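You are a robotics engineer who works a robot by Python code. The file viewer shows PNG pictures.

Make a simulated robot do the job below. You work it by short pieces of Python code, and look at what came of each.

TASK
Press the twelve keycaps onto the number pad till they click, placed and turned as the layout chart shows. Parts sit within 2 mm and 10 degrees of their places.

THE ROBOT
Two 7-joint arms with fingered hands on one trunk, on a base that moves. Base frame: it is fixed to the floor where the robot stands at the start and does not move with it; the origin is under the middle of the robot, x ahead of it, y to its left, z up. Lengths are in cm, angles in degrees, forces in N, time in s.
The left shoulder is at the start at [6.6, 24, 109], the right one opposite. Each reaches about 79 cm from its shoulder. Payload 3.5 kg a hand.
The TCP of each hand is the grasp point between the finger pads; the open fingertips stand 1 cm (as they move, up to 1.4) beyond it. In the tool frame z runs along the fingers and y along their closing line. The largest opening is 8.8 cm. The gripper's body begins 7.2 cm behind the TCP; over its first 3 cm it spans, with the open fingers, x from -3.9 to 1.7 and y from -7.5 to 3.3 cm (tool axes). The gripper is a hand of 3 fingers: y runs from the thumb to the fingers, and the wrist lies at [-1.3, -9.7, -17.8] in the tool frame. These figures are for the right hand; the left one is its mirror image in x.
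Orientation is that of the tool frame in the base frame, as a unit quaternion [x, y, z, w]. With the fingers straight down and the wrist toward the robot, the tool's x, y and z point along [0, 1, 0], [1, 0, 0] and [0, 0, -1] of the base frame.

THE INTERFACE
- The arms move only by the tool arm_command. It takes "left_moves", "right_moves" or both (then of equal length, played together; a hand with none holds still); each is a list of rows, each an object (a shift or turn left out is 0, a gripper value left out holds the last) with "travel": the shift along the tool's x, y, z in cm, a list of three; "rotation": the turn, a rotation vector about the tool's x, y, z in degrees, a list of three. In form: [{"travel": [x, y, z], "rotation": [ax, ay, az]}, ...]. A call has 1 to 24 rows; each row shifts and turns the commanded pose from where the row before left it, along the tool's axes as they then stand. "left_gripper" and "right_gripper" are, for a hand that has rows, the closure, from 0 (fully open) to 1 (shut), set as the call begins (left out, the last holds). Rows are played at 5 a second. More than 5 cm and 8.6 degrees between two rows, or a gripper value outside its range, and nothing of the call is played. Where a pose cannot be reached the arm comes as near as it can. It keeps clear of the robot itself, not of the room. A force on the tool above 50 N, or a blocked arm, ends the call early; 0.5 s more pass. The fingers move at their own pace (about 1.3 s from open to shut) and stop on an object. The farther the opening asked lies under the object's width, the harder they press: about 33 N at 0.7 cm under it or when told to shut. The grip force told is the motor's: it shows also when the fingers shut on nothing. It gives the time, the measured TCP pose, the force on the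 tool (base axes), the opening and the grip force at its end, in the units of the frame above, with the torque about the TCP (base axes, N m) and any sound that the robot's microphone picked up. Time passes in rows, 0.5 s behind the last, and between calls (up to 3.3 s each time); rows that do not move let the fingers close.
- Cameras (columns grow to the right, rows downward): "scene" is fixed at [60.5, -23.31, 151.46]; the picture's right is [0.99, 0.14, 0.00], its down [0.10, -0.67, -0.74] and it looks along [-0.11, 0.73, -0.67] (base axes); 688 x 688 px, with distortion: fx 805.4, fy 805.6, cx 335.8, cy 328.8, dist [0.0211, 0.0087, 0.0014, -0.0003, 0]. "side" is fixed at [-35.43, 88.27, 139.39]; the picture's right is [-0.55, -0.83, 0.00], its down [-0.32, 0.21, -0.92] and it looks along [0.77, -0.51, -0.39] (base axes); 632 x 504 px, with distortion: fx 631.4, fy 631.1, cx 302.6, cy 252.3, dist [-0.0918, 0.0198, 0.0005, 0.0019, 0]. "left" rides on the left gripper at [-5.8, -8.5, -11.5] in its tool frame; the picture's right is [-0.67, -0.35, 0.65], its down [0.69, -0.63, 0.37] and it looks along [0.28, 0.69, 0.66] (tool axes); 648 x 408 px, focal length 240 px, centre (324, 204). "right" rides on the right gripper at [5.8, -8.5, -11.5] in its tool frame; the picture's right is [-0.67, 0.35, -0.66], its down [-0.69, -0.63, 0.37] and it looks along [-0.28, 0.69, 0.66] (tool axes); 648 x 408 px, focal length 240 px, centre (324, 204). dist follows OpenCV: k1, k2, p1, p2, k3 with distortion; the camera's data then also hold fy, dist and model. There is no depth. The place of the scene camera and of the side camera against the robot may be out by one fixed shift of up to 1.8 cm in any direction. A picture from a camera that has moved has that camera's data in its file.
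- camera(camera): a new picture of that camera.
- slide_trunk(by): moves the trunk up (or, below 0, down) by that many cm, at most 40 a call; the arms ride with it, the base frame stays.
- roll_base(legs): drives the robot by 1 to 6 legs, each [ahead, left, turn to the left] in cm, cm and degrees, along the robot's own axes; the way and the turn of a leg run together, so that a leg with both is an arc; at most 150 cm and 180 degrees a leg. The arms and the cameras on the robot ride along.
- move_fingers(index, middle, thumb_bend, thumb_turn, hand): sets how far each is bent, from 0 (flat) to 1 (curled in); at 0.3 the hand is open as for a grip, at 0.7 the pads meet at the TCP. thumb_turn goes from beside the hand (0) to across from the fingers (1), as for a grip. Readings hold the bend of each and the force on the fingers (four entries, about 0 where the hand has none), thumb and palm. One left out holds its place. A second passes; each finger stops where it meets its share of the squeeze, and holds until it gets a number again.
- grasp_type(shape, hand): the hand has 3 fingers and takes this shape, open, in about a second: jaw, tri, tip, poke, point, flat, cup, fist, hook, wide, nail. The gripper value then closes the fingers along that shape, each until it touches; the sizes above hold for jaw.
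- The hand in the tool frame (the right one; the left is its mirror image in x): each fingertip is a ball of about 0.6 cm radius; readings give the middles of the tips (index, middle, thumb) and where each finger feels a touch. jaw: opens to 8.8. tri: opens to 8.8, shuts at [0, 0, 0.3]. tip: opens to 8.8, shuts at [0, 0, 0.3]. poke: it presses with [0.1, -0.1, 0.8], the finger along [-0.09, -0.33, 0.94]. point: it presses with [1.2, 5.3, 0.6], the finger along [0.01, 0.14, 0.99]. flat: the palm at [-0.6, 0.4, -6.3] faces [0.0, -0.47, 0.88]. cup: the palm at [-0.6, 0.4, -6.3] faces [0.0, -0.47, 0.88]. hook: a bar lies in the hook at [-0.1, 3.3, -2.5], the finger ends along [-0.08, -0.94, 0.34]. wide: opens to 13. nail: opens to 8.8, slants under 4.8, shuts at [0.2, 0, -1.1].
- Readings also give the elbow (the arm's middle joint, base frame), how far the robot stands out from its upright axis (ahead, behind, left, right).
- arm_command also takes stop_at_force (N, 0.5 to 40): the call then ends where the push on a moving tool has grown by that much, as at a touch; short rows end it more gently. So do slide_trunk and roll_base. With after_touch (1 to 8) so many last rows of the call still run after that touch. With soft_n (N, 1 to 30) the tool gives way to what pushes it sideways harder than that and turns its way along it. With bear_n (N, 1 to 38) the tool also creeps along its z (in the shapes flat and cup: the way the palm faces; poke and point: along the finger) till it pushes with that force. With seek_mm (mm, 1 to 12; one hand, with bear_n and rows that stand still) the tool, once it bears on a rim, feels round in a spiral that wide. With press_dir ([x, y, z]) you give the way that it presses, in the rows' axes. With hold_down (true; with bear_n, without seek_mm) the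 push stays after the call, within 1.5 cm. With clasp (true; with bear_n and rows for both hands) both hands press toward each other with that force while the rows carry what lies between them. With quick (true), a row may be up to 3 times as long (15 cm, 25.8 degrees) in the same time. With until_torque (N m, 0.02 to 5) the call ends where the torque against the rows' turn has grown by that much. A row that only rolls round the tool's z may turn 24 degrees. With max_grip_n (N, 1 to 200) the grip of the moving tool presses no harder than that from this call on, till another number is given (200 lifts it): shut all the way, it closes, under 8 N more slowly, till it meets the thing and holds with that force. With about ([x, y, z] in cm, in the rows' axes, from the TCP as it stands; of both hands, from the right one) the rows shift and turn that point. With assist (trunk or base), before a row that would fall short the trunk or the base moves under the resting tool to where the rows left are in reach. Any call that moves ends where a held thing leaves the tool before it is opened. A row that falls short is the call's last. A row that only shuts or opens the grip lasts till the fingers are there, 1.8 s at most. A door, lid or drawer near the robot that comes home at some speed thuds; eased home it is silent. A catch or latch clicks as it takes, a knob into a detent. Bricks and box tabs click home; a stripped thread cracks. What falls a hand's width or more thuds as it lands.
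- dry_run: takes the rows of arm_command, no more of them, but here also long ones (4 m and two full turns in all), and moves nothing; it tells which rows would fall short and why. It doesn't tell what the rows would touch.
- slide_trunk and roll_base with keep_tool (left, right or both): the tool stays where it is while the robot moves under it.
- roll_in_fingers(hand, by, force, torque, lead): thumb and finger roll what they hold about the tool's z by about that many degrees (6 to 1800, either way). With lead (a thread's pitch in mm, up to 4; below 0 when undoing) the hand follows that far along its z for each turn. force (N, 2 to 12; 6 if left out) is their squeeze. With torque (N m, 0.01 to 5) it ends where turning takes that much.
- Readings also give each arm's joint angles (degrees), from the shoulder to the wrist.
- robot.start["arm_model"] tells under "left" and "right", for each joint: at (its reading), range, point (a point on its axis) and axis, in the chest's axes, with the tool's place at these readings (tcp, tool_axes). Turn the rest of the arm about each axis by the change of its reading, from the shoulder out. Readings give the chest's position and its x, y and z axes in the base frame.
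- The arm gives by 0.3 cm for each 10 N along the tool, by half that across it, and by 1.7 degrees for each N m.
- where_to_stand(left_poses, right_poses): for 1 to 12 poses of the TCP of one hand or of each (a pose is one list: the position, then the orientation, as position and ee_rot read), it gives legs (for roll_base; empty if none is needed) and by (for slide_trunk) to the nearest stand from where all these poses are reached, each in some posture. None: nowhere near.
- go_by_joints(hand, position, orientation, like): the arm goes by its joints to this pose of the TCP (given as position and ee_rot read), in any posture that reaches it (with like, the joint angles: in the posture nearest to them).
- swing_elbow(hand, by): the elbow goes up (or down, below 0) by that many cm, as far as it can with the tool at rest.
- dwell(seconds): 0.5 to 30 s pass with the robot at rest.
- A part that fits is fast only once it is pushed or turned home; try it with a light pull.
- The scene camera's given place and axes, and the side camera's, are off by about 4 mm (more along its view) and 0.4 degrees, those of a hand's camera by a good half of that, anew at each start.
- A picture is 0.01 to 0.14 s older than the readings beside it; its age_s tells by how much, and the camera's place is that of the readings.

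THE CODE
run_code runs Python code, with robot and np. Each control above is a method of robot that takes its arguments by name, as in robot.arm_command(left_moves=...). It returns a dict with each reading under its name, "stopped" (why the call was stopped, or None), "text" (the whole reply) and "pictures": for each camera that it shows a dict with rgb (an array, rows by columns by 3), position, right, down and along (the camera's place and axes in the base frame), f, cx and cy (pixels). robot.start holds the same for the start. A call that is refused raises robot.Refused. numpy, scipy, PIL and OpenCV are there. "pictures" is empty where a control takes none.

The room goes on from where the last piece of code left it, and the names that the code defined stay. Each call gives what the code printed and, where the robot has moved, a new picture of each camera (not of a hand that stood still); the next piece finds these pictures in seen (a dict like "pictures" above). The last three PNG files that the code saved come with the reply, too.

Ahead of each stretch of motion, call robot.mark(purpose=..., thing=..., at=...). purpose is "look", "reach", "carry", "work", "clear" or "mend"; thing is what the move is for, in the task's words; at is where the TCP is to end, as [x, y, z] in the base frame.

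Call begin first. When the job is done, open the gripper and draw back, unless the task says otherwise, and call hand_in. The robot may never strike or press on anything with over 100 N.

Request:
begin()

```text
The code runs in /workdir/runs/start0.
t: 0.0
left_position: [37.94, 41.48, 109.72]
left_ee_rot: [0.707, 0.708, 0.0, -0.001]
left_ft_force: [-0.3, 0.0, 0.2]
left_torque: [-0.02, -0.02, 0.02]
left_grip_width: 8.74
left_grip_force: 0.1
left_shape: jaw
left_bend: [0.3, 0.3, 0.3, 0.97]
left_finger forces: [0.1, 0.1, 0.1, 0.1, 0.1, 0.1]
left_fingertips: [[-0.47, 4.92, 0.2], [0.9, 4.96, 0.32], [-0.08, -5.0, 0.13]]
left_joint angles: [-15.3, 90.9, 65.3, 121.3, 129.2, -108.5, 64.4]
left_elbow: [6.67, 54.49, 111.84]
right_position: [40.42, 2.11, 106.2]
right_ee_rot: [0.707, 0.707, -0.001, 0.0]
right_ft_force: [-0.5, -0.8, 0.2]
right_torque: [-0.02, -0.03, -0.04]
right_grip_width: 8.74
right_grip_force: 0.0
right_shape: jaw
right_bend: [0.3, 0.3, 0.3, 0.97]
right_finger forces: [0.1, 0.1, 0.1, 0.0, 0.0, 0.0]
right_fingertips: [[0.52, 4.87, 0.2], [-0.87, 5.04, 0.28], [-0.01, -4.97, 0.16]]
right_joint angles: [130.5, 42.7, -78.7, 120.1, -129.5, 108.4, -108.3]
right_elbow: [34.1, -27.26, 127.9]
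trunk travel left (down, up): [-17.5, 28.0]
robot x, y, heading: [-0.09, 0.09, -0.0]
stands out: [46.8, 23.0, 60.9, 33.1]
chest position: [3.43, 0.17, 109.37]
chest axes: [[0.9782, -0.0003, -0.2075], [0.0, 1.0, -0.0016], [0.2075, 0.0016, 0.9782]]
at 0 s; pictures: scene, right, left, side
```

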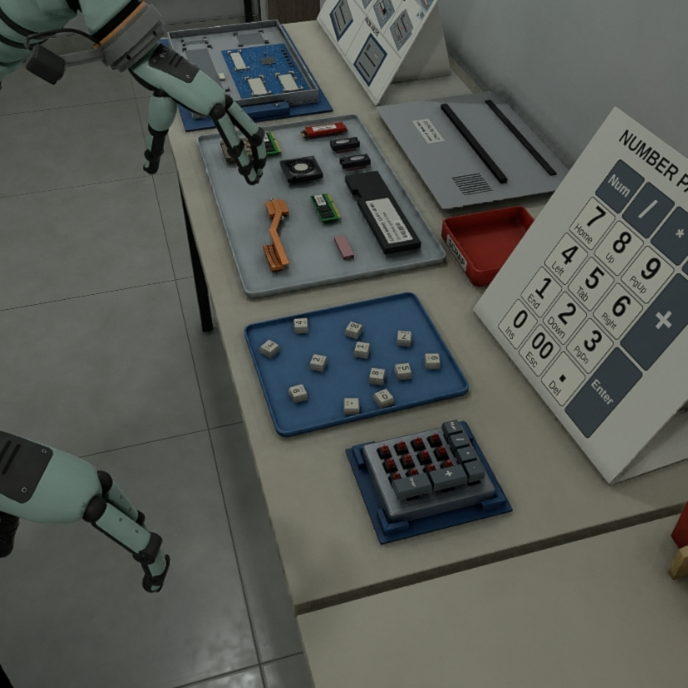

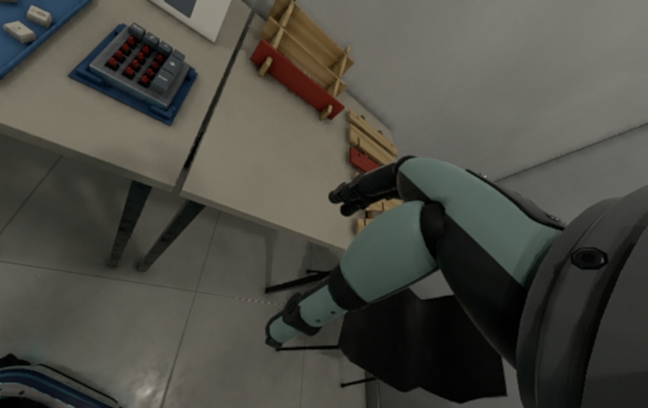

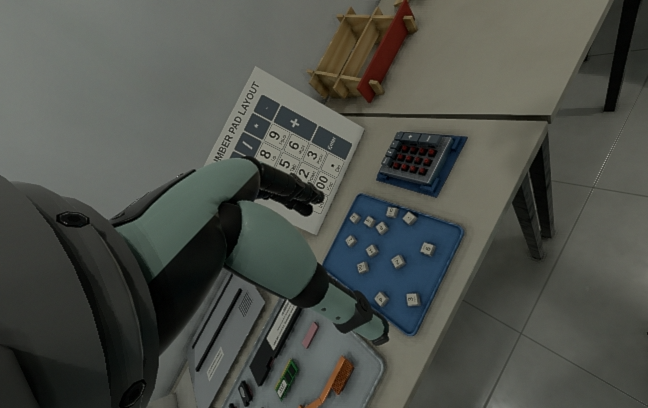

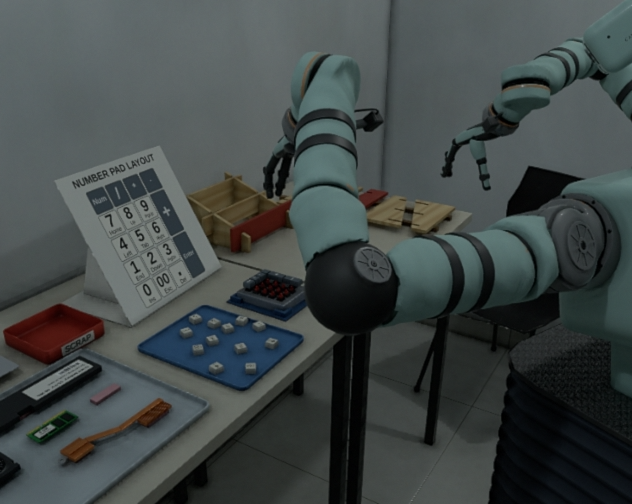

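```python
import cv2, json
from PIL import Image
S=robot.start
print(S.keys())
P0=S['pictures']
for k,v in P0.items():
    print(k,{a:(b if a!='rgb' else b.shape) for a,b in v.items()})
def crop(im,x0,y0,x1,y1,s,name):
    c=im[y0:y1,x0:x1]
    c=cv2.resize(c,None,fx=s,fy=s,interpolation=cv2.INTER_CUBIC)
    Image.fromarray(c).save(name)
crop(P0['scene']['rgb'],235,285,480,445,5,'a.png')
crop(P0['scene']['rgb'],335,405,525,555,6,'b.png')
crop(P0['scene']['rgb'],465,100,688,490,3,'c.png')
print(S['arm_model'])
```

```text
dict_keys(['stopped', 'text', 't', 'left_position', 'left_ee_rot', 'left_ft_force', 'left_torque', 'left_grip_width', 'left_grip_force', 'left_shape', 'left_bend', 'left_finger forces', 'left_fingertips', 'left_joint angles', 'left_elbow', 'right_position', 'right_ee_rot', 'right_ft_force', 'right_torque', 'right_grip_width', 'right_grip_force', 'right_shape', 'right_bend', 'right_finger forces', 'right_fingertips', 'right_joint angles', 'right_elbow', 'trunk travel left (down, up)', 'robot x, y, heading', 'stands out', 'chest position', 'chest axes', 'pictures', 'arm_model'])
scene {'position': array([ 60.5 , -23.31, 151.46]), 'right': array([0.9896, 0.1438, 0.    ]), 'down': array([ 0.0969, -0.6671, -0.7386]), 'along': array([-0.1062,  0.731 , -0.6741]), 'f': 805.4, 'cx': 335.8, 'cy': 328.8, 'fy': 805.6, 'dist': array([ 0.0211,  0.0087,  0.0014, -0.0003,  0.    ]), 'model': 'radial', 'age_s': 0.06, 'rgb': (688, 688, 3)}
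right {'position': array([ 32.  ,   8.19, 117.69]), 'right': array([ 0.3486, -0.6693,  0.6561]), 'down': array([-0.6305, -0.6855, -0.3643]), 'along': array([ 0.6936, -0.2867, -0.6609]), 'f': 239.9, 'cx': 324.0, 'cy': 204.0, 'age_s': 0.032, 'rgb': (408, 648, 3)}
left {'position': array([ 29.23,  35.65, 121.2 ]), 'right': array([-0.3506, -0.6696, -0.6548]), 'down': array([-0.6289,  0.6865, -0.3652]), 'along': array([ 0.694 ,  0.2838, -0.6616]), 'f': 239.9, 'cx': 324.0, 'cy': 204.0, 'age_s': 0.044, 'rgb': (408, 648, 3)}
side {'position': array([-35.43,  88.27, 139.39]), 'right': array([-0.5511, -0.8345,  0.    ]), 'down': array([-0.3236,  0.2137, -0.9217]), 'along': array([ 0.7692, -0.5079, -0.3878]), 'f': 631.4, 'cx': 302.6, 'cy': 252.3, 'fy': 631.1, 'dist': array([-0.0918,  0.0198,  0.0005,  0.0019,  0.    ]), 'model': 'radial', 'age_s': 0.055, 'rgb': (504, 632, 3)}
{'left': {'at': [-15.33, 90.89, 65.29, 121.28, 129.25, -108.54, 64.35], 'range': [[-66.0, 170.0], [-23.0, 147.0], [-147.0, 147.0], [2.0, 144.0], [-164.0, 164.0], [-164.0, 164.0], [-172.0, 172.0]], 'point': [[3.68, 17.13, 0.1], [3.15, 23.84, 0.18], [2.47, 32.85, 0.42], [2.73, 53.94, 3.21], [8.78, 51.91, 10.37], [20.03, 42.29, 22.98], [24.18, 42.3, 19.38]], 'axis': [[0.0011, -0.9549, -0.297], [0.9651, 0.0789, -0.2499], [0.0746, -0.9969, -0.0265], [0.7717, 0.0745, -0.6316], [-0.5785, 0.4948, -0.6485], [-0.8893, -0.3739, -0.2633], [-0.7557, -0.0015, 0.6549]], 'slides': [False, False, False, False, False, False, False], 'tcp': [33.22, 41.06, 7.61], 'tool_axes': [[0.0002, 1.0, 0.0025], [0.9778, -0.0007, 0.2094], [0.2094, 0.0024, -0.9778]]}, 'right': {'at': [130.48, 42.7, -78.73, 120.14, -129.51, 108.39, -108.29], 'range': [[-66.0, 170.0], [-23.0, 147.0], [-147.0, 147.0], [2.0, 144.0], [-164.0, 164.0], [-164.0, 164.0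], [-172.0, 172.0]], 'point': [[3.69, -17.48, 0.05], [5.2, -23.25, 3.18], [11.38, -25.41, 9.4], [26.37, -27.65, 24.33], [26.75, -18.07, 24.24], [23.33, 0.58, 19.95], [27.48, 0.59, 16.34]], 'axis': [[-0.0005, -0.9558, 0.294], [0.6512, -0.2234, -0.7253], [0.6847, -0.2393, 0.6884], [-0.7026, 0.0344, 0.7108], [-0.1762, 0.9593, -0.2207], [-0.1616, 0.2736, -0.9482], [0.7551, 0.0021, -0.6556]], 'slides': [False, False, False, False, False, False, False], 'tcp': [36.51, 1.89, 4.58], 'tool_axes': [[-0.001, 1.0, 0.002], [0.978, 0.0005, 0.2085], [0.2085, 0.0022, -0.978]]}}
at 0 s; pictures: a.png, b.png, c.png
```

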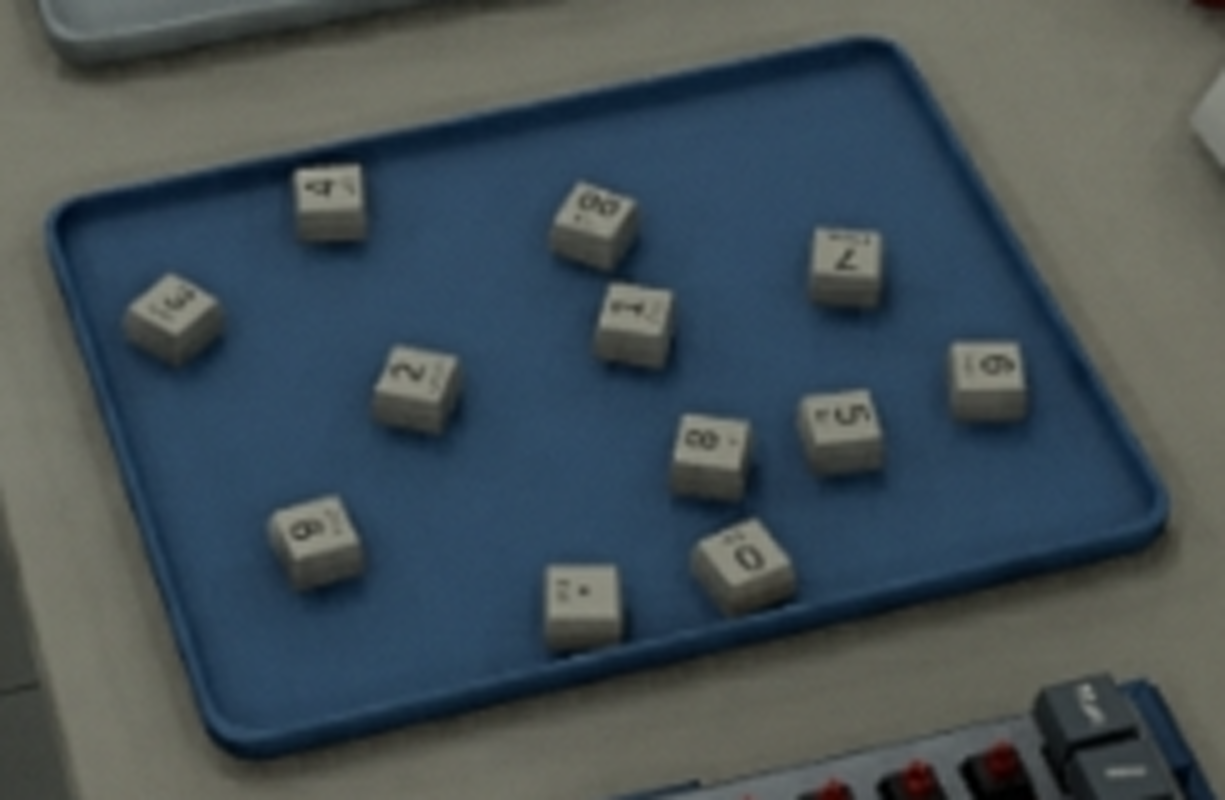

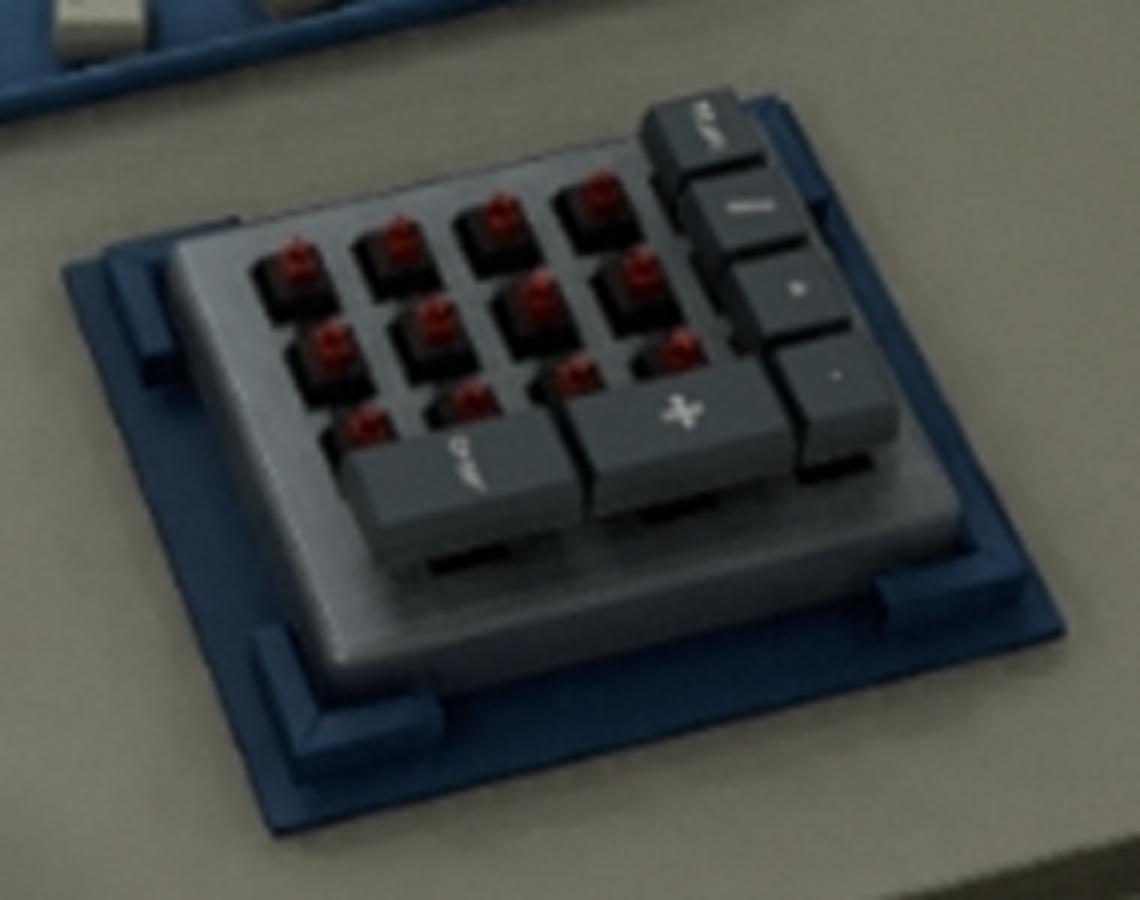

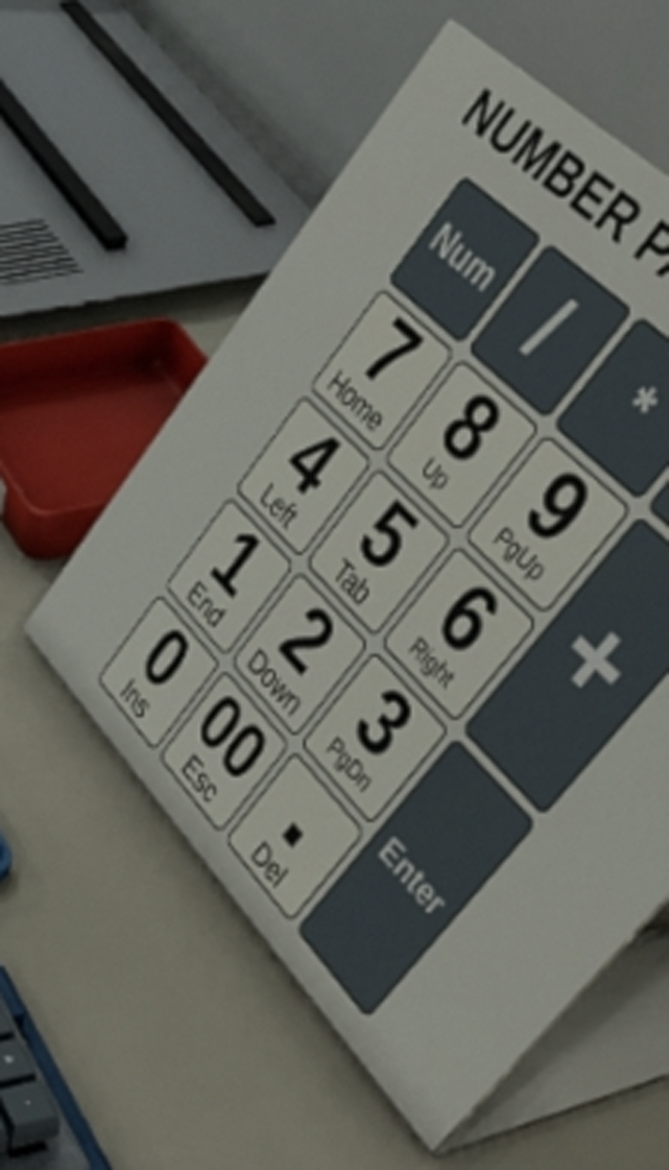

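```python
from scipy.spatial.transform import Rotation as Rot
from scipy.optimize import least_squares
np.set_printoptions(precision=3,suppress=True,linewidth=160)
def camR(c):
    R=np.array([c['right'],c['down'],c['along']],float)
    u,s,vt=np.linalg.svd(R); return u@vt
def camK(c): return np.array([[c['f'],0,c['cx']],[0,c.get('fy',c['f']),c['cy']],[0,0,1.]])
def proj(c,X):
    X=np.atleast_2d(np.array(X,float))
    Y=(X-np.array(c['position']))@camR(c).T
    x=Y[:,0]/Y[:,2]; y=Y[:,1]/Y[:,2]
    d=c.get('dist')
    if d is not None:
        r2=x*x+y*y; k=1+d[0]*r2+d[1]*r2**2+d[4]*r2**3
        x,y=x*k+2*d[2]*x*y+d[3]*(r2+2*x*x), y*k+d[2]*(r2+2*y*y)+2*d[3]*x*y
    return np.c_[c['f']*x+c['cx'],c.get('fy',c['f'])*y+c['cy']]
def ray(c,uv):
    uv=np.atleast_2d(np.array(uv,float))
    d=c.get('dist'); d=np.zeros(5) if d is None else np.array(d,float)
    n=cv2.undistortPoints(uv.reshape(-1,1,2),camK(c),d).reshape(-1,2)
    r=np.c_[n,np.ones(len(n))]@camR(c)
    return r/np.linalg.norm(r,axis=1)[:,None]
def onz(c,uv,z):
    r=ray(c,uv); p=np.array(c['position'])
    return p+r*((z-p[2])/r[:,2])[:,None]
def tri(obs):
    A=np.zeros((3,3));b=np.zeros(3)
    for c,uv in obs:
        r=ray(c,uv)[0];M=np.eye(3)-np.outer(r,r);A+=M;b+=M@np.array(c['position'])
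    X=np.linalg.solve(A,b)
    return X,[np.round(proj(c,X)[0]-np.array(uv),1) for c,uv in obs]
a=robot.camera(camera='scene'); print(a.keys() if isinstance(a,dict) else a)
b=robot.camera(camera='scene')
print(np.abs(a['pictures']['scene']['rgb'].astype(float)-b['pictures']['scene']['rgb']).mean())
crop(P0['left']['rgb'],310,115,480,345,5,'a.png')
crop(P0['side']['rgb'],125,255,325,400,6,'b.png')
crop(P0['right']['rgb'],0,0,220,140,6,'c.png')
```

```text
dict_keys(['stopped', 'text', 'taken', 'pictures'])
0.8850427314314043
at 0 s; pictures: a.png, b.png, c.png
```

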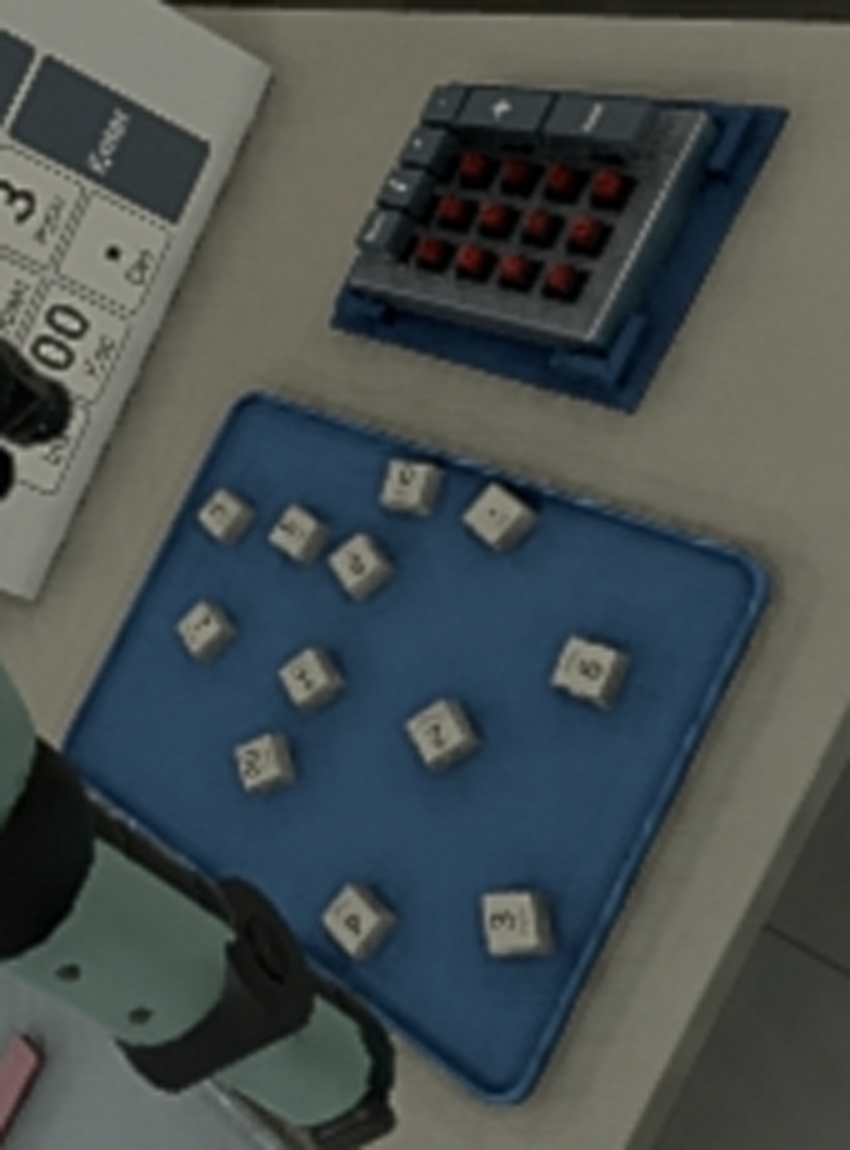

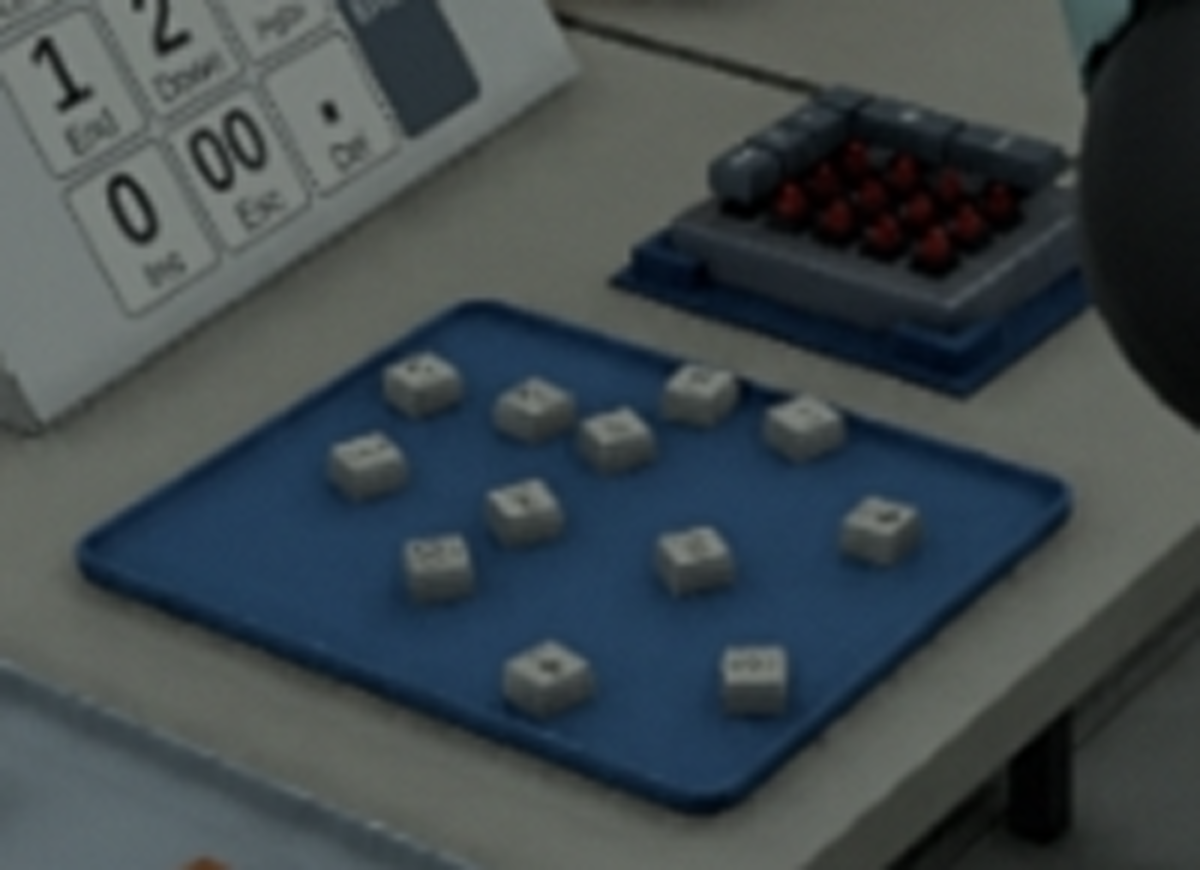

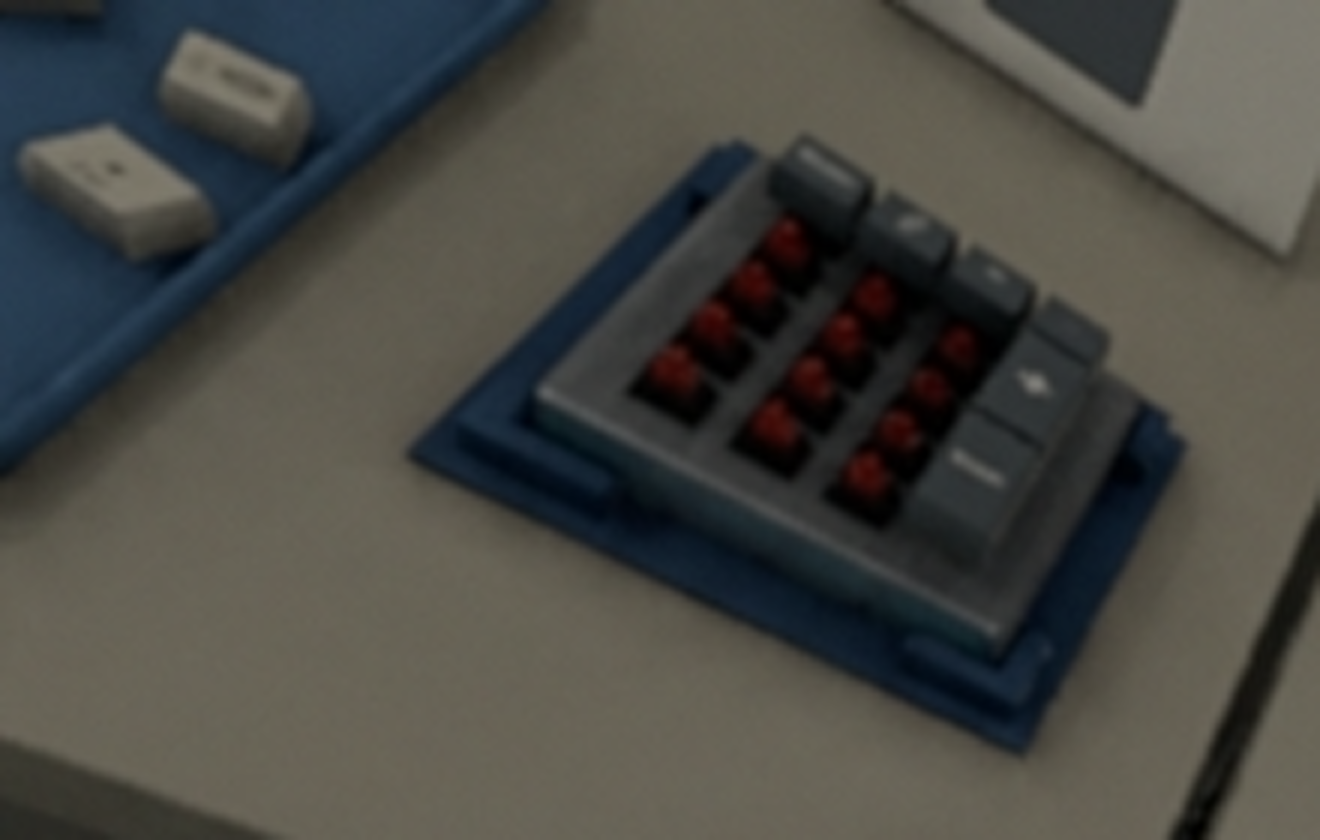

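```python
def uc(p,x0,y0,s): return np.array([x0+(p[0]+.5)/s-.5,y0+(p[1]+.5)/s-.5])
sc={'4':(328,186),'3':(174,303),'00':(595,208),'1':(637,307),'7':(846,250),'A':(987,363),'5':(840,414),'8':(712,440),'2':(419,372),'B':(314,526),'.':(582,590),'0':(744,551)}
lf={'A':(220,511),'5':(292,530),'8':(353,563),'0':(405,483),'.':(493,513),'7':(201,626),'1':(305,675),'00':(259,760),'2':(436,732),'B':(585,668),'4':(352,919),'3':(510,922)}
sd={'A':(422,369),'5':(534,394),'8':(617,425),'0':(700,378),'.':(805,412),'7':(367,450),'1':(525,497),'00':(437,550),'2':(695,544),'B':(880,515),'4':(548,662),'3':(755,663)}
rt={'.':(115,170),'0':(232,76)}
for k in sc:
    o=[(P0['scene'],uc(sc[k],235,285,5)),(P0['left'],uc(lf[k],310,115,5)),(P0['side'],uc(sd[k],125,255,6))]
    if k in rt:o.append((P0['right'],uc(rt[k],0,0,6)))
    print(k,*tri(o))
    if k in rt: print('   LR',*tri([o[1],o[3]]))
# stems: (row, col) row0=7-8-9
ss={(3,0):(298,250),(2,0):(400,226),(1,0):(500,203),(0,0):(600,181),(3,1):(334,328),(2,1):(436,305),(1,1):(538,281),(0,1):(640,257),(3,2):(370,412),(0,2):(680,338)}
sl={(0,0):(428,247),(1,0):(471,256),(2,0):(514,265),(3,0):(561,275),(0,1):(450,206),(1,1):(493,214),(2,1):(537,222),(3,1):(583,229),(0,2):(472,165),(3,2):(607,183)}
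sr={(0,0):(790,232),(1,0):(755,273),(2,0):(717,315),(3,0):(676,362),(0,1):(876,285),(1,1):(845,327),(2,1):(813,368),(3,1):(776,415),(0,2):(960,338),(3,2):(870,466)}
for k in ss:
    o=[(P0['scene'],uc(ss[k],335,405,6)),(P0['left'],uc(sl[k],310,115,5)),(P0['right'],uc(sr[k],0,0,6))]
    print(k,*tri(o),'LR',*tri(o[1:]))
def avg(cam,n=12):
    ims=[]
    for i in range(n):
        c=robot.camera(camera=cam)['pictures'][cam]; ims.append(c['rgb'].astype(np.float32))
    c=dict(c); c['rgb']=np.mean(ims,0); return c
A0={k:avg(k,16) for k in ['scene','left','right','side']}
def enh(im,g=1.6): return np.clip(im*g,0,255).astype(np.uint8)
def crop(im,x0,y0,x1,y1,s,name,g=1.5):
    c=cv2.resize(im[y0:y1,x0:x1].astype(np.float32),None,fx=s,fy=s,interpolation=cv2.INTER_CUBIC)
    Image.fromarray(enh(c,g)).save(name)
crop(A0['scene']['rgb'],250,305,450,425,7,'a.png')
```

```text
4 [44.633 51.968 82.618] [array([-2.5, -0.1]), array([-3.5, -2.8]), array([1.6, 2.2])]
3 [41.59  47.291 82.604] [array([-2.6, -0.8]), array([-3.3, -3.2]), array([1.4, 2.2])]
00 [51.48  52.105 82.589] [array([-2.7,  0.1]), array([-3.4, -2.7]), array([1.5, 2.7])]
1 [52.939 48.696 82.528] [array([-3. ,  0.1]), array([-3.2, -2.8]), array([1.1, 2.6])]
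7 [57.923 51.463 82.509] [array([-2.9,  0.6]), array([-3.3, -2.5]), array([1.2, 2.8])]
A [61.674 47.988 82.472] [array([-2.8,  0.3]), array([-3. , -2.5]), array([1. , 2.9])]
5 [58.28  45.791 82.514] [array([-2.7, -0.3]), array([-2.8, -2.7]), array([1. , 2.8])]
8 [55.259 44.537 82.475] [array([-3.1, -0.6]), array([-2.8, -3.1]), array([0.8, 2.9])]
2 [47.934 45.755 82.529] [array([-3.1, -0.5]), array([-3.3, -3.2]), array([1.1, 2.5])]
B [46.381 40.467 82.521] [array([-2.5, -1.3]), array([-3.3, -3.2]), array([1.4, 2.5])]
. [52.822 39.297 82.345] [array([-3.1,  0.1]), array([-2.2, -2.9]), array([1.3, 3.4]), array([-0. , -3.1])]
   LR [52.683 39.411 81.69 ] [array([-0.7, -0.7]), array([-1.4,  0.8])]
0 [56.358 41.031 82.352] [array([-3.5,  0.2]), array([-2.4, -2.9]), array([1.1, 3.7]), array([ 0.4, -2.7])]
   LR [56.176 41.139 81.732] [array([-0.8, -0.8]), array([-1.5,  0.9])]
(3, 0) [57.39  32.093 83.543] [array([-3. ,  2.7]), array([-3. , -0.9]), array([-1. ,  0.5])] LR [57.046 31.879 83.715] [array([-1.3, -1.2]), array([-1.9,  1.4])]
(2, 0) [59.163 32.883 83.586] [array([-2.8,  2.6]), array([-2.9, -0.9]), array([-1. ,  0.6])] LR [58.793 32.664 83.781] [array([-1.3, -1.3]), array([-1.9,  1.4])]
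(1, 0) [60.91  33.661 83.597] [array([-2.8,  2.7]), array([-2.9, -0.9]), array([-0.9,  0.7])] LR [60.513 33.431 83.804] [array([-1.2, -1.3]), array([-1.9,  1.4])]
(0, 0) [62.696 34.473 83.606] [array([-2.5,  2.4]), array([-2.5, -0.8]), array([-0.7,  0.8])] LR [62.295 34.252 83.825] [array([-1.1, -1.1]), array([-1.6,  1.3])]
(3, 1) [58.206 30.397 83.579] [array([-2.9,  2.9]), array([-3., -1.]), array([-1.2,  0.4])] LR [57.899 30.202 83.7  ] [array([-1.3, -1.3]), array([-1.9,  1.4])]
(2, 1) [59.954 31.186 83.585] [array([-2.8,  2.7]), array([-3.1, -1.2]), array([-1.3,  0.8])] LR [59.609 30.987 83.747] [array([-1.5, -1.5]), array([-2.1,  1.6])]
(1, 1) [61.698 31.975 83.574] [array([-2.9,  2.8]), array([-2.9, -1. ]), array([-1. ,  0.7])] LR [61.306 31.758 83.765] [array([-1.3, -1.3]), array([-1.8,  1.5])]
(0, 1) [63.474 32.783 83.606] [array([-2.7,  2.6]), array([-2.7, -0.8]), array([-0.7,  0.7])] LR [63.035 32.559 83.84 ] [array([-1.1, -1.2]), array([-1.6,  1.3])]
(3, 2) [58.998 28.66  83.59 ] [array([-2.9,  2.9]), array([-3.1, -1.1]), array([-1.3,  0.5])] LR [58.691 28.478 83.709] [array([-1.4, -1.4]), array([-1.9,  1.5])]
(0, 2) [64.261 31.058 83.578] [array([-2.8,  2.9]), array([-2.7, -0.9]), array([-0.9,  0.6])] LR [63.866 30.852 83.754] [array([-1.2, -1.2]), array([-1.6,  1.4])]
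at 0 s; pictures: a.png
```

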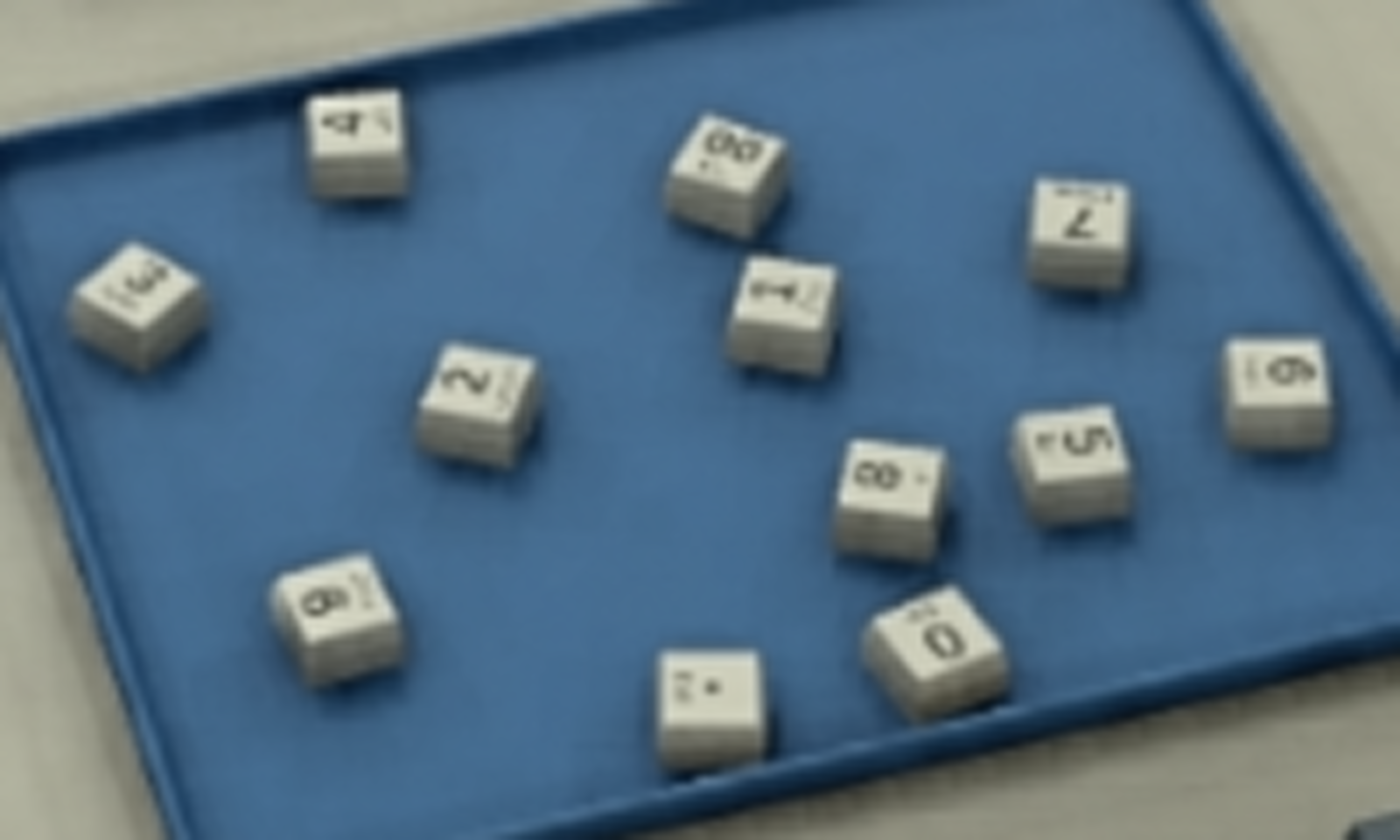

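```python
def adj(c,d):
    c=dict(c); R=camR(c)@Rot.from_rotvec(np.radians(d[3:6])).as_matrix().T
    c['position']=np.array(c['position'])+d[:3]; c['right'],c['down'],c['along']=R; return c
obs=[]
for k in sc:
    obs+=[('c'+k,'scene',uc(sc[k],235,285,5)),('c'+k,'left',uc(lf[k],310,115,5)),('c'+k,'side',uc(sd[k],125,255,6))]
    if k in rt: obs.append(('c'+k,'right',uc(rt[k],0,0,6)))
for k in ss:
    obs+=[(k,'scene',uc(ss[k],335,405,6)),(k,'left',uc(sl[k],310,115,5)),(k,'right',uc(sr[k],0,0,6))]
ex={'plus':dict(scene=(683,411),left=(502,106),right=(1035,384),side=(910,112)),
 'star':dict(scene=(797,289),left=(419,145),right=(995,272)),
 'slash':dict(scene=(752,207),left=(399,186),right=(912,222)),
 'matNL':dict(scene=(62,268),left=(634,411),right=(406,456),side=(968,394)),
 'matNR':dict(scene=(274,832),left=(790,108),right=(1026,753)),
 'plateNR':dict(scene=(338,660),left=(709,116),right=(998,636)),
 'plateNL':dict(scene=(176,243),left=(592,338),right=(540,392),side=(945,305))}
cr={'scene':(335,405,6),'left':(310,115,5),'right':(0,0,6),'side':(125,255,6)}
for k,v in ex.items():
    for cn,p in v.items(): obs.append((k,cn,uc(p,*cr[cn])))
names=list(dict.fromkeys(o[0] for o in obs)); cams=['scene','left','right','side']
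X0=np.array([tri([(P0[c],p) for n,c,p in obs if n==k])[0] for k in names])
def res(x):
    C={c:adj(P0[c],x[6*i:6*i+6]) for i,c in enumerate(cams)}; X=x[24:].reshape(-1,3); r=[]
    for n,c,p in obs: r+=list((proj(C[c],X[names.index(n)])[0]-p)/0.4)
    for i,c in enumerate(cams):
        sp,sa=(1.0,0.3) if c in('scene','side') else (0.17,0.2)
        r+=list(x[6*i:6*i+3]/sp)+list(x[6*i+3:6*i+6]/sa)
    r+=list((x[0:3]-x[18:21])/0.5)
    return np.array(r)
s=least_squares(res,np.r_[np.zeros(24),X0.ravel()])
print(s.x[:24].reshape(4,6), np.sqrt(np.mean(s.fun**2)))
XB=dict(zip(names,s.x[24:].reshape(-1,3)))
for k,v in XB.items(): print(k,v)
Csc=adj(P0['scene'],s.x[:6]); Csd=adj(P0['side'],s.x[18:24]); dSC=s.x[:6].copy(); dSD=s.x[18:24].copy()
zt=XB['matNL'][2]-0.2
print('table edge',onz(Csc,[(297,608),(225,345),(172,135),(315,688)],zt))
print('chart base',onz(Csc,[(473,310),(610,483)],zt))
print('chart top L',tri([(Csc,(614,107)),(Csd,(55,180))]))
print('tray',onz(Csc,[(245,326),(413,291),(469,391),(281,437)],zt+0.8))
```

```text
[[-0.506  0.346 -1.018 -0.053 -0.129  0.089]
 [ 0.084 -0.031  0.199 -0.12  -0.155  0.149]
 [-0.05   0.013 -0.144 -0.032  0.181 -0.162]
 [-0.652  0.28  -0.905  0.107  0.045 -0.124]] 0.5536709593649577
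c4 [44.524 52.114 81.623]
c3 [41.487 47.4   81.543]
c00 [51.385 52.221 81.69 ]
c1 [52.86  48.782 81.649]
c7 [57.814 51.556 81.705]
cA [61.552 48.043 81.71 ]
c5 [58.175 45.824 81.697]
c8 [55.192 44.569 81.612]
c2 [47.871 45.829 81.564]
cB [46.31  40.478 81.537]
c. [52.77  39.339 81.589]
c0 [56.31  41.073 81.625]
(3, 0) [57.256 31.85  83.581]
(2, 0) [59.003 32.629 83.639]
(1, 0) [60.725 33.396 83.665]
(0, 0) [62.473 34.194 83.677]
(3, 1) [58.06  30.149 83.645]
(2, 1) [59.784 30.924 83.668]
(1, 1) [61.506 31.716 83.662]
(0, 1) [63.253 32.522 83.69 ]
(3, 2) [58.843 28.418 83.675]
(0, 2) [64.027 30.798 83.692]
plus [64.086 28.607 84.556]
star [65.94  31.609 84.482]
slash [65.104 33.323 84.466]
matNL [52.863 33.443 80.373]
matNR [58.003 22.186 80.417]
plateNR [58.774 24.332 82.334]
plateNL [55.05  32.729 82.359]
table edge [[51.009 14.281 80.173]
 [35.572 47.987 80.173]
 [13.355 98.511 80.173]
 [53.891  7.24  80.173]]
chart base [[66.442 59.395 80.173]
 [81.449 33.288 80.173]]
chart top L (array([ 79.133,  65.948, 106.901]), [array([-0.1,  0.2]), array([-0.1, -0.1])])
tray [[37.515 50.994 80.973]
 [58.295 61.183 80.973]
 [66.201 43.768 80.973]
 [45.663 33.637 80.973]]
at 0 s; pictures: none, as the robot has not moved
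```

```python
AM=S['arm_model']
def fk(hand,q,allp=False):
    m=AM[hand]; R=np.eye(3); t=np.zeros(3); pts=[];axs=[]
    for i in range(7):
        p=np.array(m['point'][i]); a=np.array(m['axis'][i]); a=a/np.linalg.norm(a)
        pts.append(R@p+t); axs.append(R@a)
        Ri=Rot.from_rotvec(a*np.radians(q[i]-m['at'][i])).as_matrix()
        t=R@(p-Ri@p)+t; R=R@Ri
    P=R@np.array(m['tcp'])+t; T=R@np.array(m['tool_axes']).T
    return (P,T,np.array(pts),np.array(axs)) if allp else (P,T)
def Rz(a): return Rot.from_euler('z',a,degrees=True).as_matrix()
RD=np.array([[0,1,0],[1,0,0],[0,0,-1.]]).T
def Rtool(yaw): return Rz(yaw)@RD
def ik(hand,P,T,q0,it=60):
    q=np.array(q0,float); rg=np.array(AM[hand]['range']); mid=rg.mean(1); half=(rg[:,1]-rg[:,0])/2
    for k in range(it):
        p,t,pts,axs=fk(hand,q,True)
        e=np.r_[(P-p)/20,Rot.from_matrix(T@t.T).as_rotvec()]
        J=np.vstack([np.cross(axs,p-pts).T/20,axs.T])
        Jp=J.T@np.linalg.inv(J@J.T+1e-4*np.eye(6))
        g=-((q-mid)/half)**5*0.3
        dq=Jp@e+(np.eye(7)-Jp@J)@g*(k<it-8)
        dq=dq*min(1,0.3/np.abs(dq).max()) if np.abs(dq).max()>0 else dq
        q=np.clip(q+np.degrees(dq),rg[:,0],rg[:,1])
    p,t=fk(hand,q); err=np.linalg.norm(P-p)+10*np.linalg.norm(Rot.from_matrix(T@t.T).as_rotvec())
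    return q,err,np.min(np.minimum(q-rg[:,0],rg[:,1]-q))
Rc=np.array(S['chest axes']).T; pc=np.array(S['chest position'])
print(Rc@fk('right',S['right_joint angles'])[0]+pc, Rc@fk('left',S['left_joint angles'])[0]+pc)
import time;t0=time.time()
def yawscan(hand,P,q0):
    out={}
    for sgn in(1,-1):
        q=np.array(q0,float)
        for y in range(0,sgn*200,sgn*20):
            q,e,m=ik(hand,Rc.T@(np.array(P)-pc),Rc.T@Rtool(y),q,40 if y==0 else 22)
            if e>0.3: break
            out[y]=int(m)
    return ' '.join(f'{k}:{out[k]}' for k in sorted(out))
for dz in (0,12):
  for x in (35,45,55):
    for y in (-15,0,15,30):
        print('L',dz,x,y,yawscan('left',[x,y,85-dz],S['left_joint angles']))
print(time.time()-t0)
```

```text
[ 40.101   2.071 106.306] [ 37.519  41.218 109.881]
L 0 35 -15 
L 0 35 0 
L 0 35 15 
L 0 35 30 
L 0 45 -15 
L 0 45 0 
L 0 45 15 
L 0 45 30 -100:2 -80:6 -60:7 -40:6 -20:14 0:13 20:8 40:2
L 0 55 -15 
L 0 55 0 
L 0 55 15 
L 0 55 30 0:0
L 12 35 -15 
L 12 35 0 
L 12 35 15 -180:27 -160:30 -140:35 -120:30 -100:24 -80:17 -60:12 -40:7 -20:5 0:5 20:9 40:14 60:7
L 12 35 30 -180:26 -160:25 -140:27 -120:32 -100:33 -80:27 -60:21 -40:15 -20:10 0:6 20:5 40:6 60:10 80:10 100:1
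L 12 45 -15 
L 12 45 0 
L 12 45 15 
L 12 45 30 -180:19 -160:18 -140:21 -120:28 -100:35 -80:42 -60:39 -40:32 -20:26 0:22 20:21 40:23 60:28 80:12 100:4
L 12 55 -15 
L 12 55 0 
L 12 55 15 
L 12 55 30 -180:13 -160:6 -140:24 -120:35 -100:40 -80:45 -60:53 -40:54 -20:47 0:43 20:42 40:45 60:38 80:21 100:10 120:7 140:12
2.741023063659668
at 0 s; pictures: none, as the robot has not moved
```

```python
def ikpath(hand,q0,P1,T1,n=10,it=8):
    p0,t0=fk(hand,q0); rv=Rot.from_matrix(T1@t0.T).as_rotvec(); q=np.array(q0,float)
    for i in range(1,n+1):
        q,e,m=ik2(hand,p0+(P1-p0)*i/n,Rot.from_rotvec(rv*i/n).as_matrix()@t0,q,it)
    return ik2(hand,P1,T1,q,20)
def ik2(hand,P,T,q0,it=10):
    q=np.array(q0,float); rg=np.array(AM[hand]['range']); mid=rg.mean(1); half=(rg[:,1]-rg[:,0])/2
    for k in range(it):
        p,t,pts,axs=fk(hand,q,True)
        e=np.r_[(P-p)/20,Rot.from_matrix(T@t.T).as_rotvec()]
        J=np.vstack([np.cross(axs,p-pts).T/20,axs.T])
        Jp=J.T@np.linalg.inv(J@J.T+1e-4*np.eye(6))
        g=-((q-mid)/half)**5*0.2
        dq=Jp@e+(np.eye(7)-np.linalg.pinv(J)@J)@g*(k<it-3)
        dq=dq*min(1,0.15/max(np.abs(dq).max(),1e-9))
        q=np.clip(q+np.degrees(dq),rg[:,0],rg[:,1])
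    p,t=fk(hand,q); err=np.linalg.norm(P-p)+10*np.linalg.norm(Rot.from_matrix(T@t.T).as_rotvec())
    return q,err,np.min(np.minimum(q-rg[:,0],rg[:,1]-q))
def yawscan(hand,P,q0):
    out={}; y0=-80 if hand=='left' else 80
    qs,e,m=ikpath(hand,q0,Rc.T@(np.array(P)-pc),Rc.T@Rtool(y0))
    for sgn in(1,-1):
        q=qs.copy()
        for y in range(y0,y0+sgn*200,sgn*20):
            q,e,m=ik2(hand,Rc.T@(np.array(P)-pc),Rc.T@Rtool(y),q,12)
            if e>0.3: break
            out[y]=int(m)
    return ' '.join(f'{k}:{out[k]}' for k in sorted(out))
for hand,sg in(('left',1),('right',-1)):
  for dz in (0,12,22):
    for x in (40,52):
      for y in (5,20,35):
        print(hand[0],dz,x,y*sg,yawscan(hand,[x,y*sg,85-dz],S[hand+'_joint angles']))
```

```text
l 0 40 5 
l 0 40 20 -260:24 -240:17 -220:10 -200:5 -180:4 -160:7 -140:14 -120:23 -100:26 -80:19 -60:11 -40:5 -20:0
l 0 40 35 -260:18 -240:26 -220:18 -200:10 -180:4 -160:1 -140:3 -120:9 -100:18 -80:30 -60:27 -40:19 -20:12 0:7 20:3 40:3 60:0
l 0 52 5 
l 0 52 20 
l 0 52 35 -120:8 -100:19 -80:31 -60:45 -40:43 -20:35 0:30 20:27 40:28 60:18
l 12 40 5 
l 12 40 20 -260:35 -240:35 -220:28 -200:23 -180:22 -160:25 -140:30 -120:39 -100:36 -80:29 -60:23 -40:17 -20:13 0:12 20:13 40:17 60:12 80:2
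l 12 40 35 -260:22 -240:35 -220:37 -200:28 -180:22 -160:20 -140:22 -120:27 -100:35 -80:44 -60:36 -40:29 -20:23 0:18 20:15 40:16 60:19 80:17 100:8
l 12 52 5 
l 12 52 20 -260:21 -240:30 -220:26 -200:20 -180:18 -160:22 -140:28 -120:35 -100:44 -80:56 -60:49 -40:41 -20:36 0:34 20:36 40:36 60:21 80:9 100:0
l 12 52 35 -260:3 -240:19 -220:29 -200:25 -180:21 -160:21 -140:24 -120:30 -100:37 -80:46 -60:58 -40:53 -20:45 0:40 20:38 40:39 60:38 80:25 100:16
l 22 40 5 -260:33 -240:33 -220:34 -200:36 -180:39 -160:42 -140:48 -120:54 -100:53 -80:46 -60:40 -40:37 -20:36 0:29 20:20 40:12 60:4
l 22 40 20 -260:34 -240:41 -220:41 -200:39 -180:38 -160:39 -140:43 -120:49 -100:52 -80:45 -60:38 -40:33 -20:30 0:29 20:28 40:20 60:14 80:7 100:0
l 22 40 35 -260:14 -240:27 -220:39 -200:39 -180:38 -160:37 -140:38 -120:42 -100:47 -80:56 -60:51 -40:44 -20:38 0:34 20:31 40:26 60:20 80:16 100:10
l 22 52 5 
l 22 52 20 -140:21 -120:40 -100:54 -80:58 -60:59 -40:57 -20:51 0:42 20:33 40:25 60:18 80:11 100:6
l 22 52 35 -100:30 -80:48 -60:59 -40:58 -20:55 0:48 20:40 40:32 60:26 80:21 100:17
r 0 40 -5 -100:37 -80:36 -60:30 -40:22 -20:14 0:6 20:0 40:6 60:12 80:14 100:2 120:1 140:3 160:4 180:3 200:0
r 0 40 -20 
r 0 40 -35 
r 0 52 -5 
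r 0 52 -20 
r 0 52 -35 
r 12 40 -5 60:4 80:23 100:9 120:3 140:1 160:0 180:0
r 12 40 -20 40:0 60:18 80:7
r 12 40 -35 
r 12 52 -5 -100:30 -80:29 -60:28 -40:26 -20:13 0:2 20:0 40:12 60:25 80:7 100:4 120:5 140:7 160:9 180:8
r 12 52 -20 
r 12 52 -35 
r 22 40 -5 60:0 80:17 100:12 120:3 140:0 160:0
r 22 40 -20 60:12 80:20 100:6 120:1
r 22 40 -35 20:3 40:20 60:21 80:12 100:7 120:1
r 22 52 -5 40:5 60:29 80:9 100:5 120:7
r 22 52 -20 40:19 60:19 80:9 100:7 120:7 140:9
r 22 52 -35 0:0 20:21 40:24 60:15 80:13 100:14
at 0 s; pictures: none, as the robot has not moved
```

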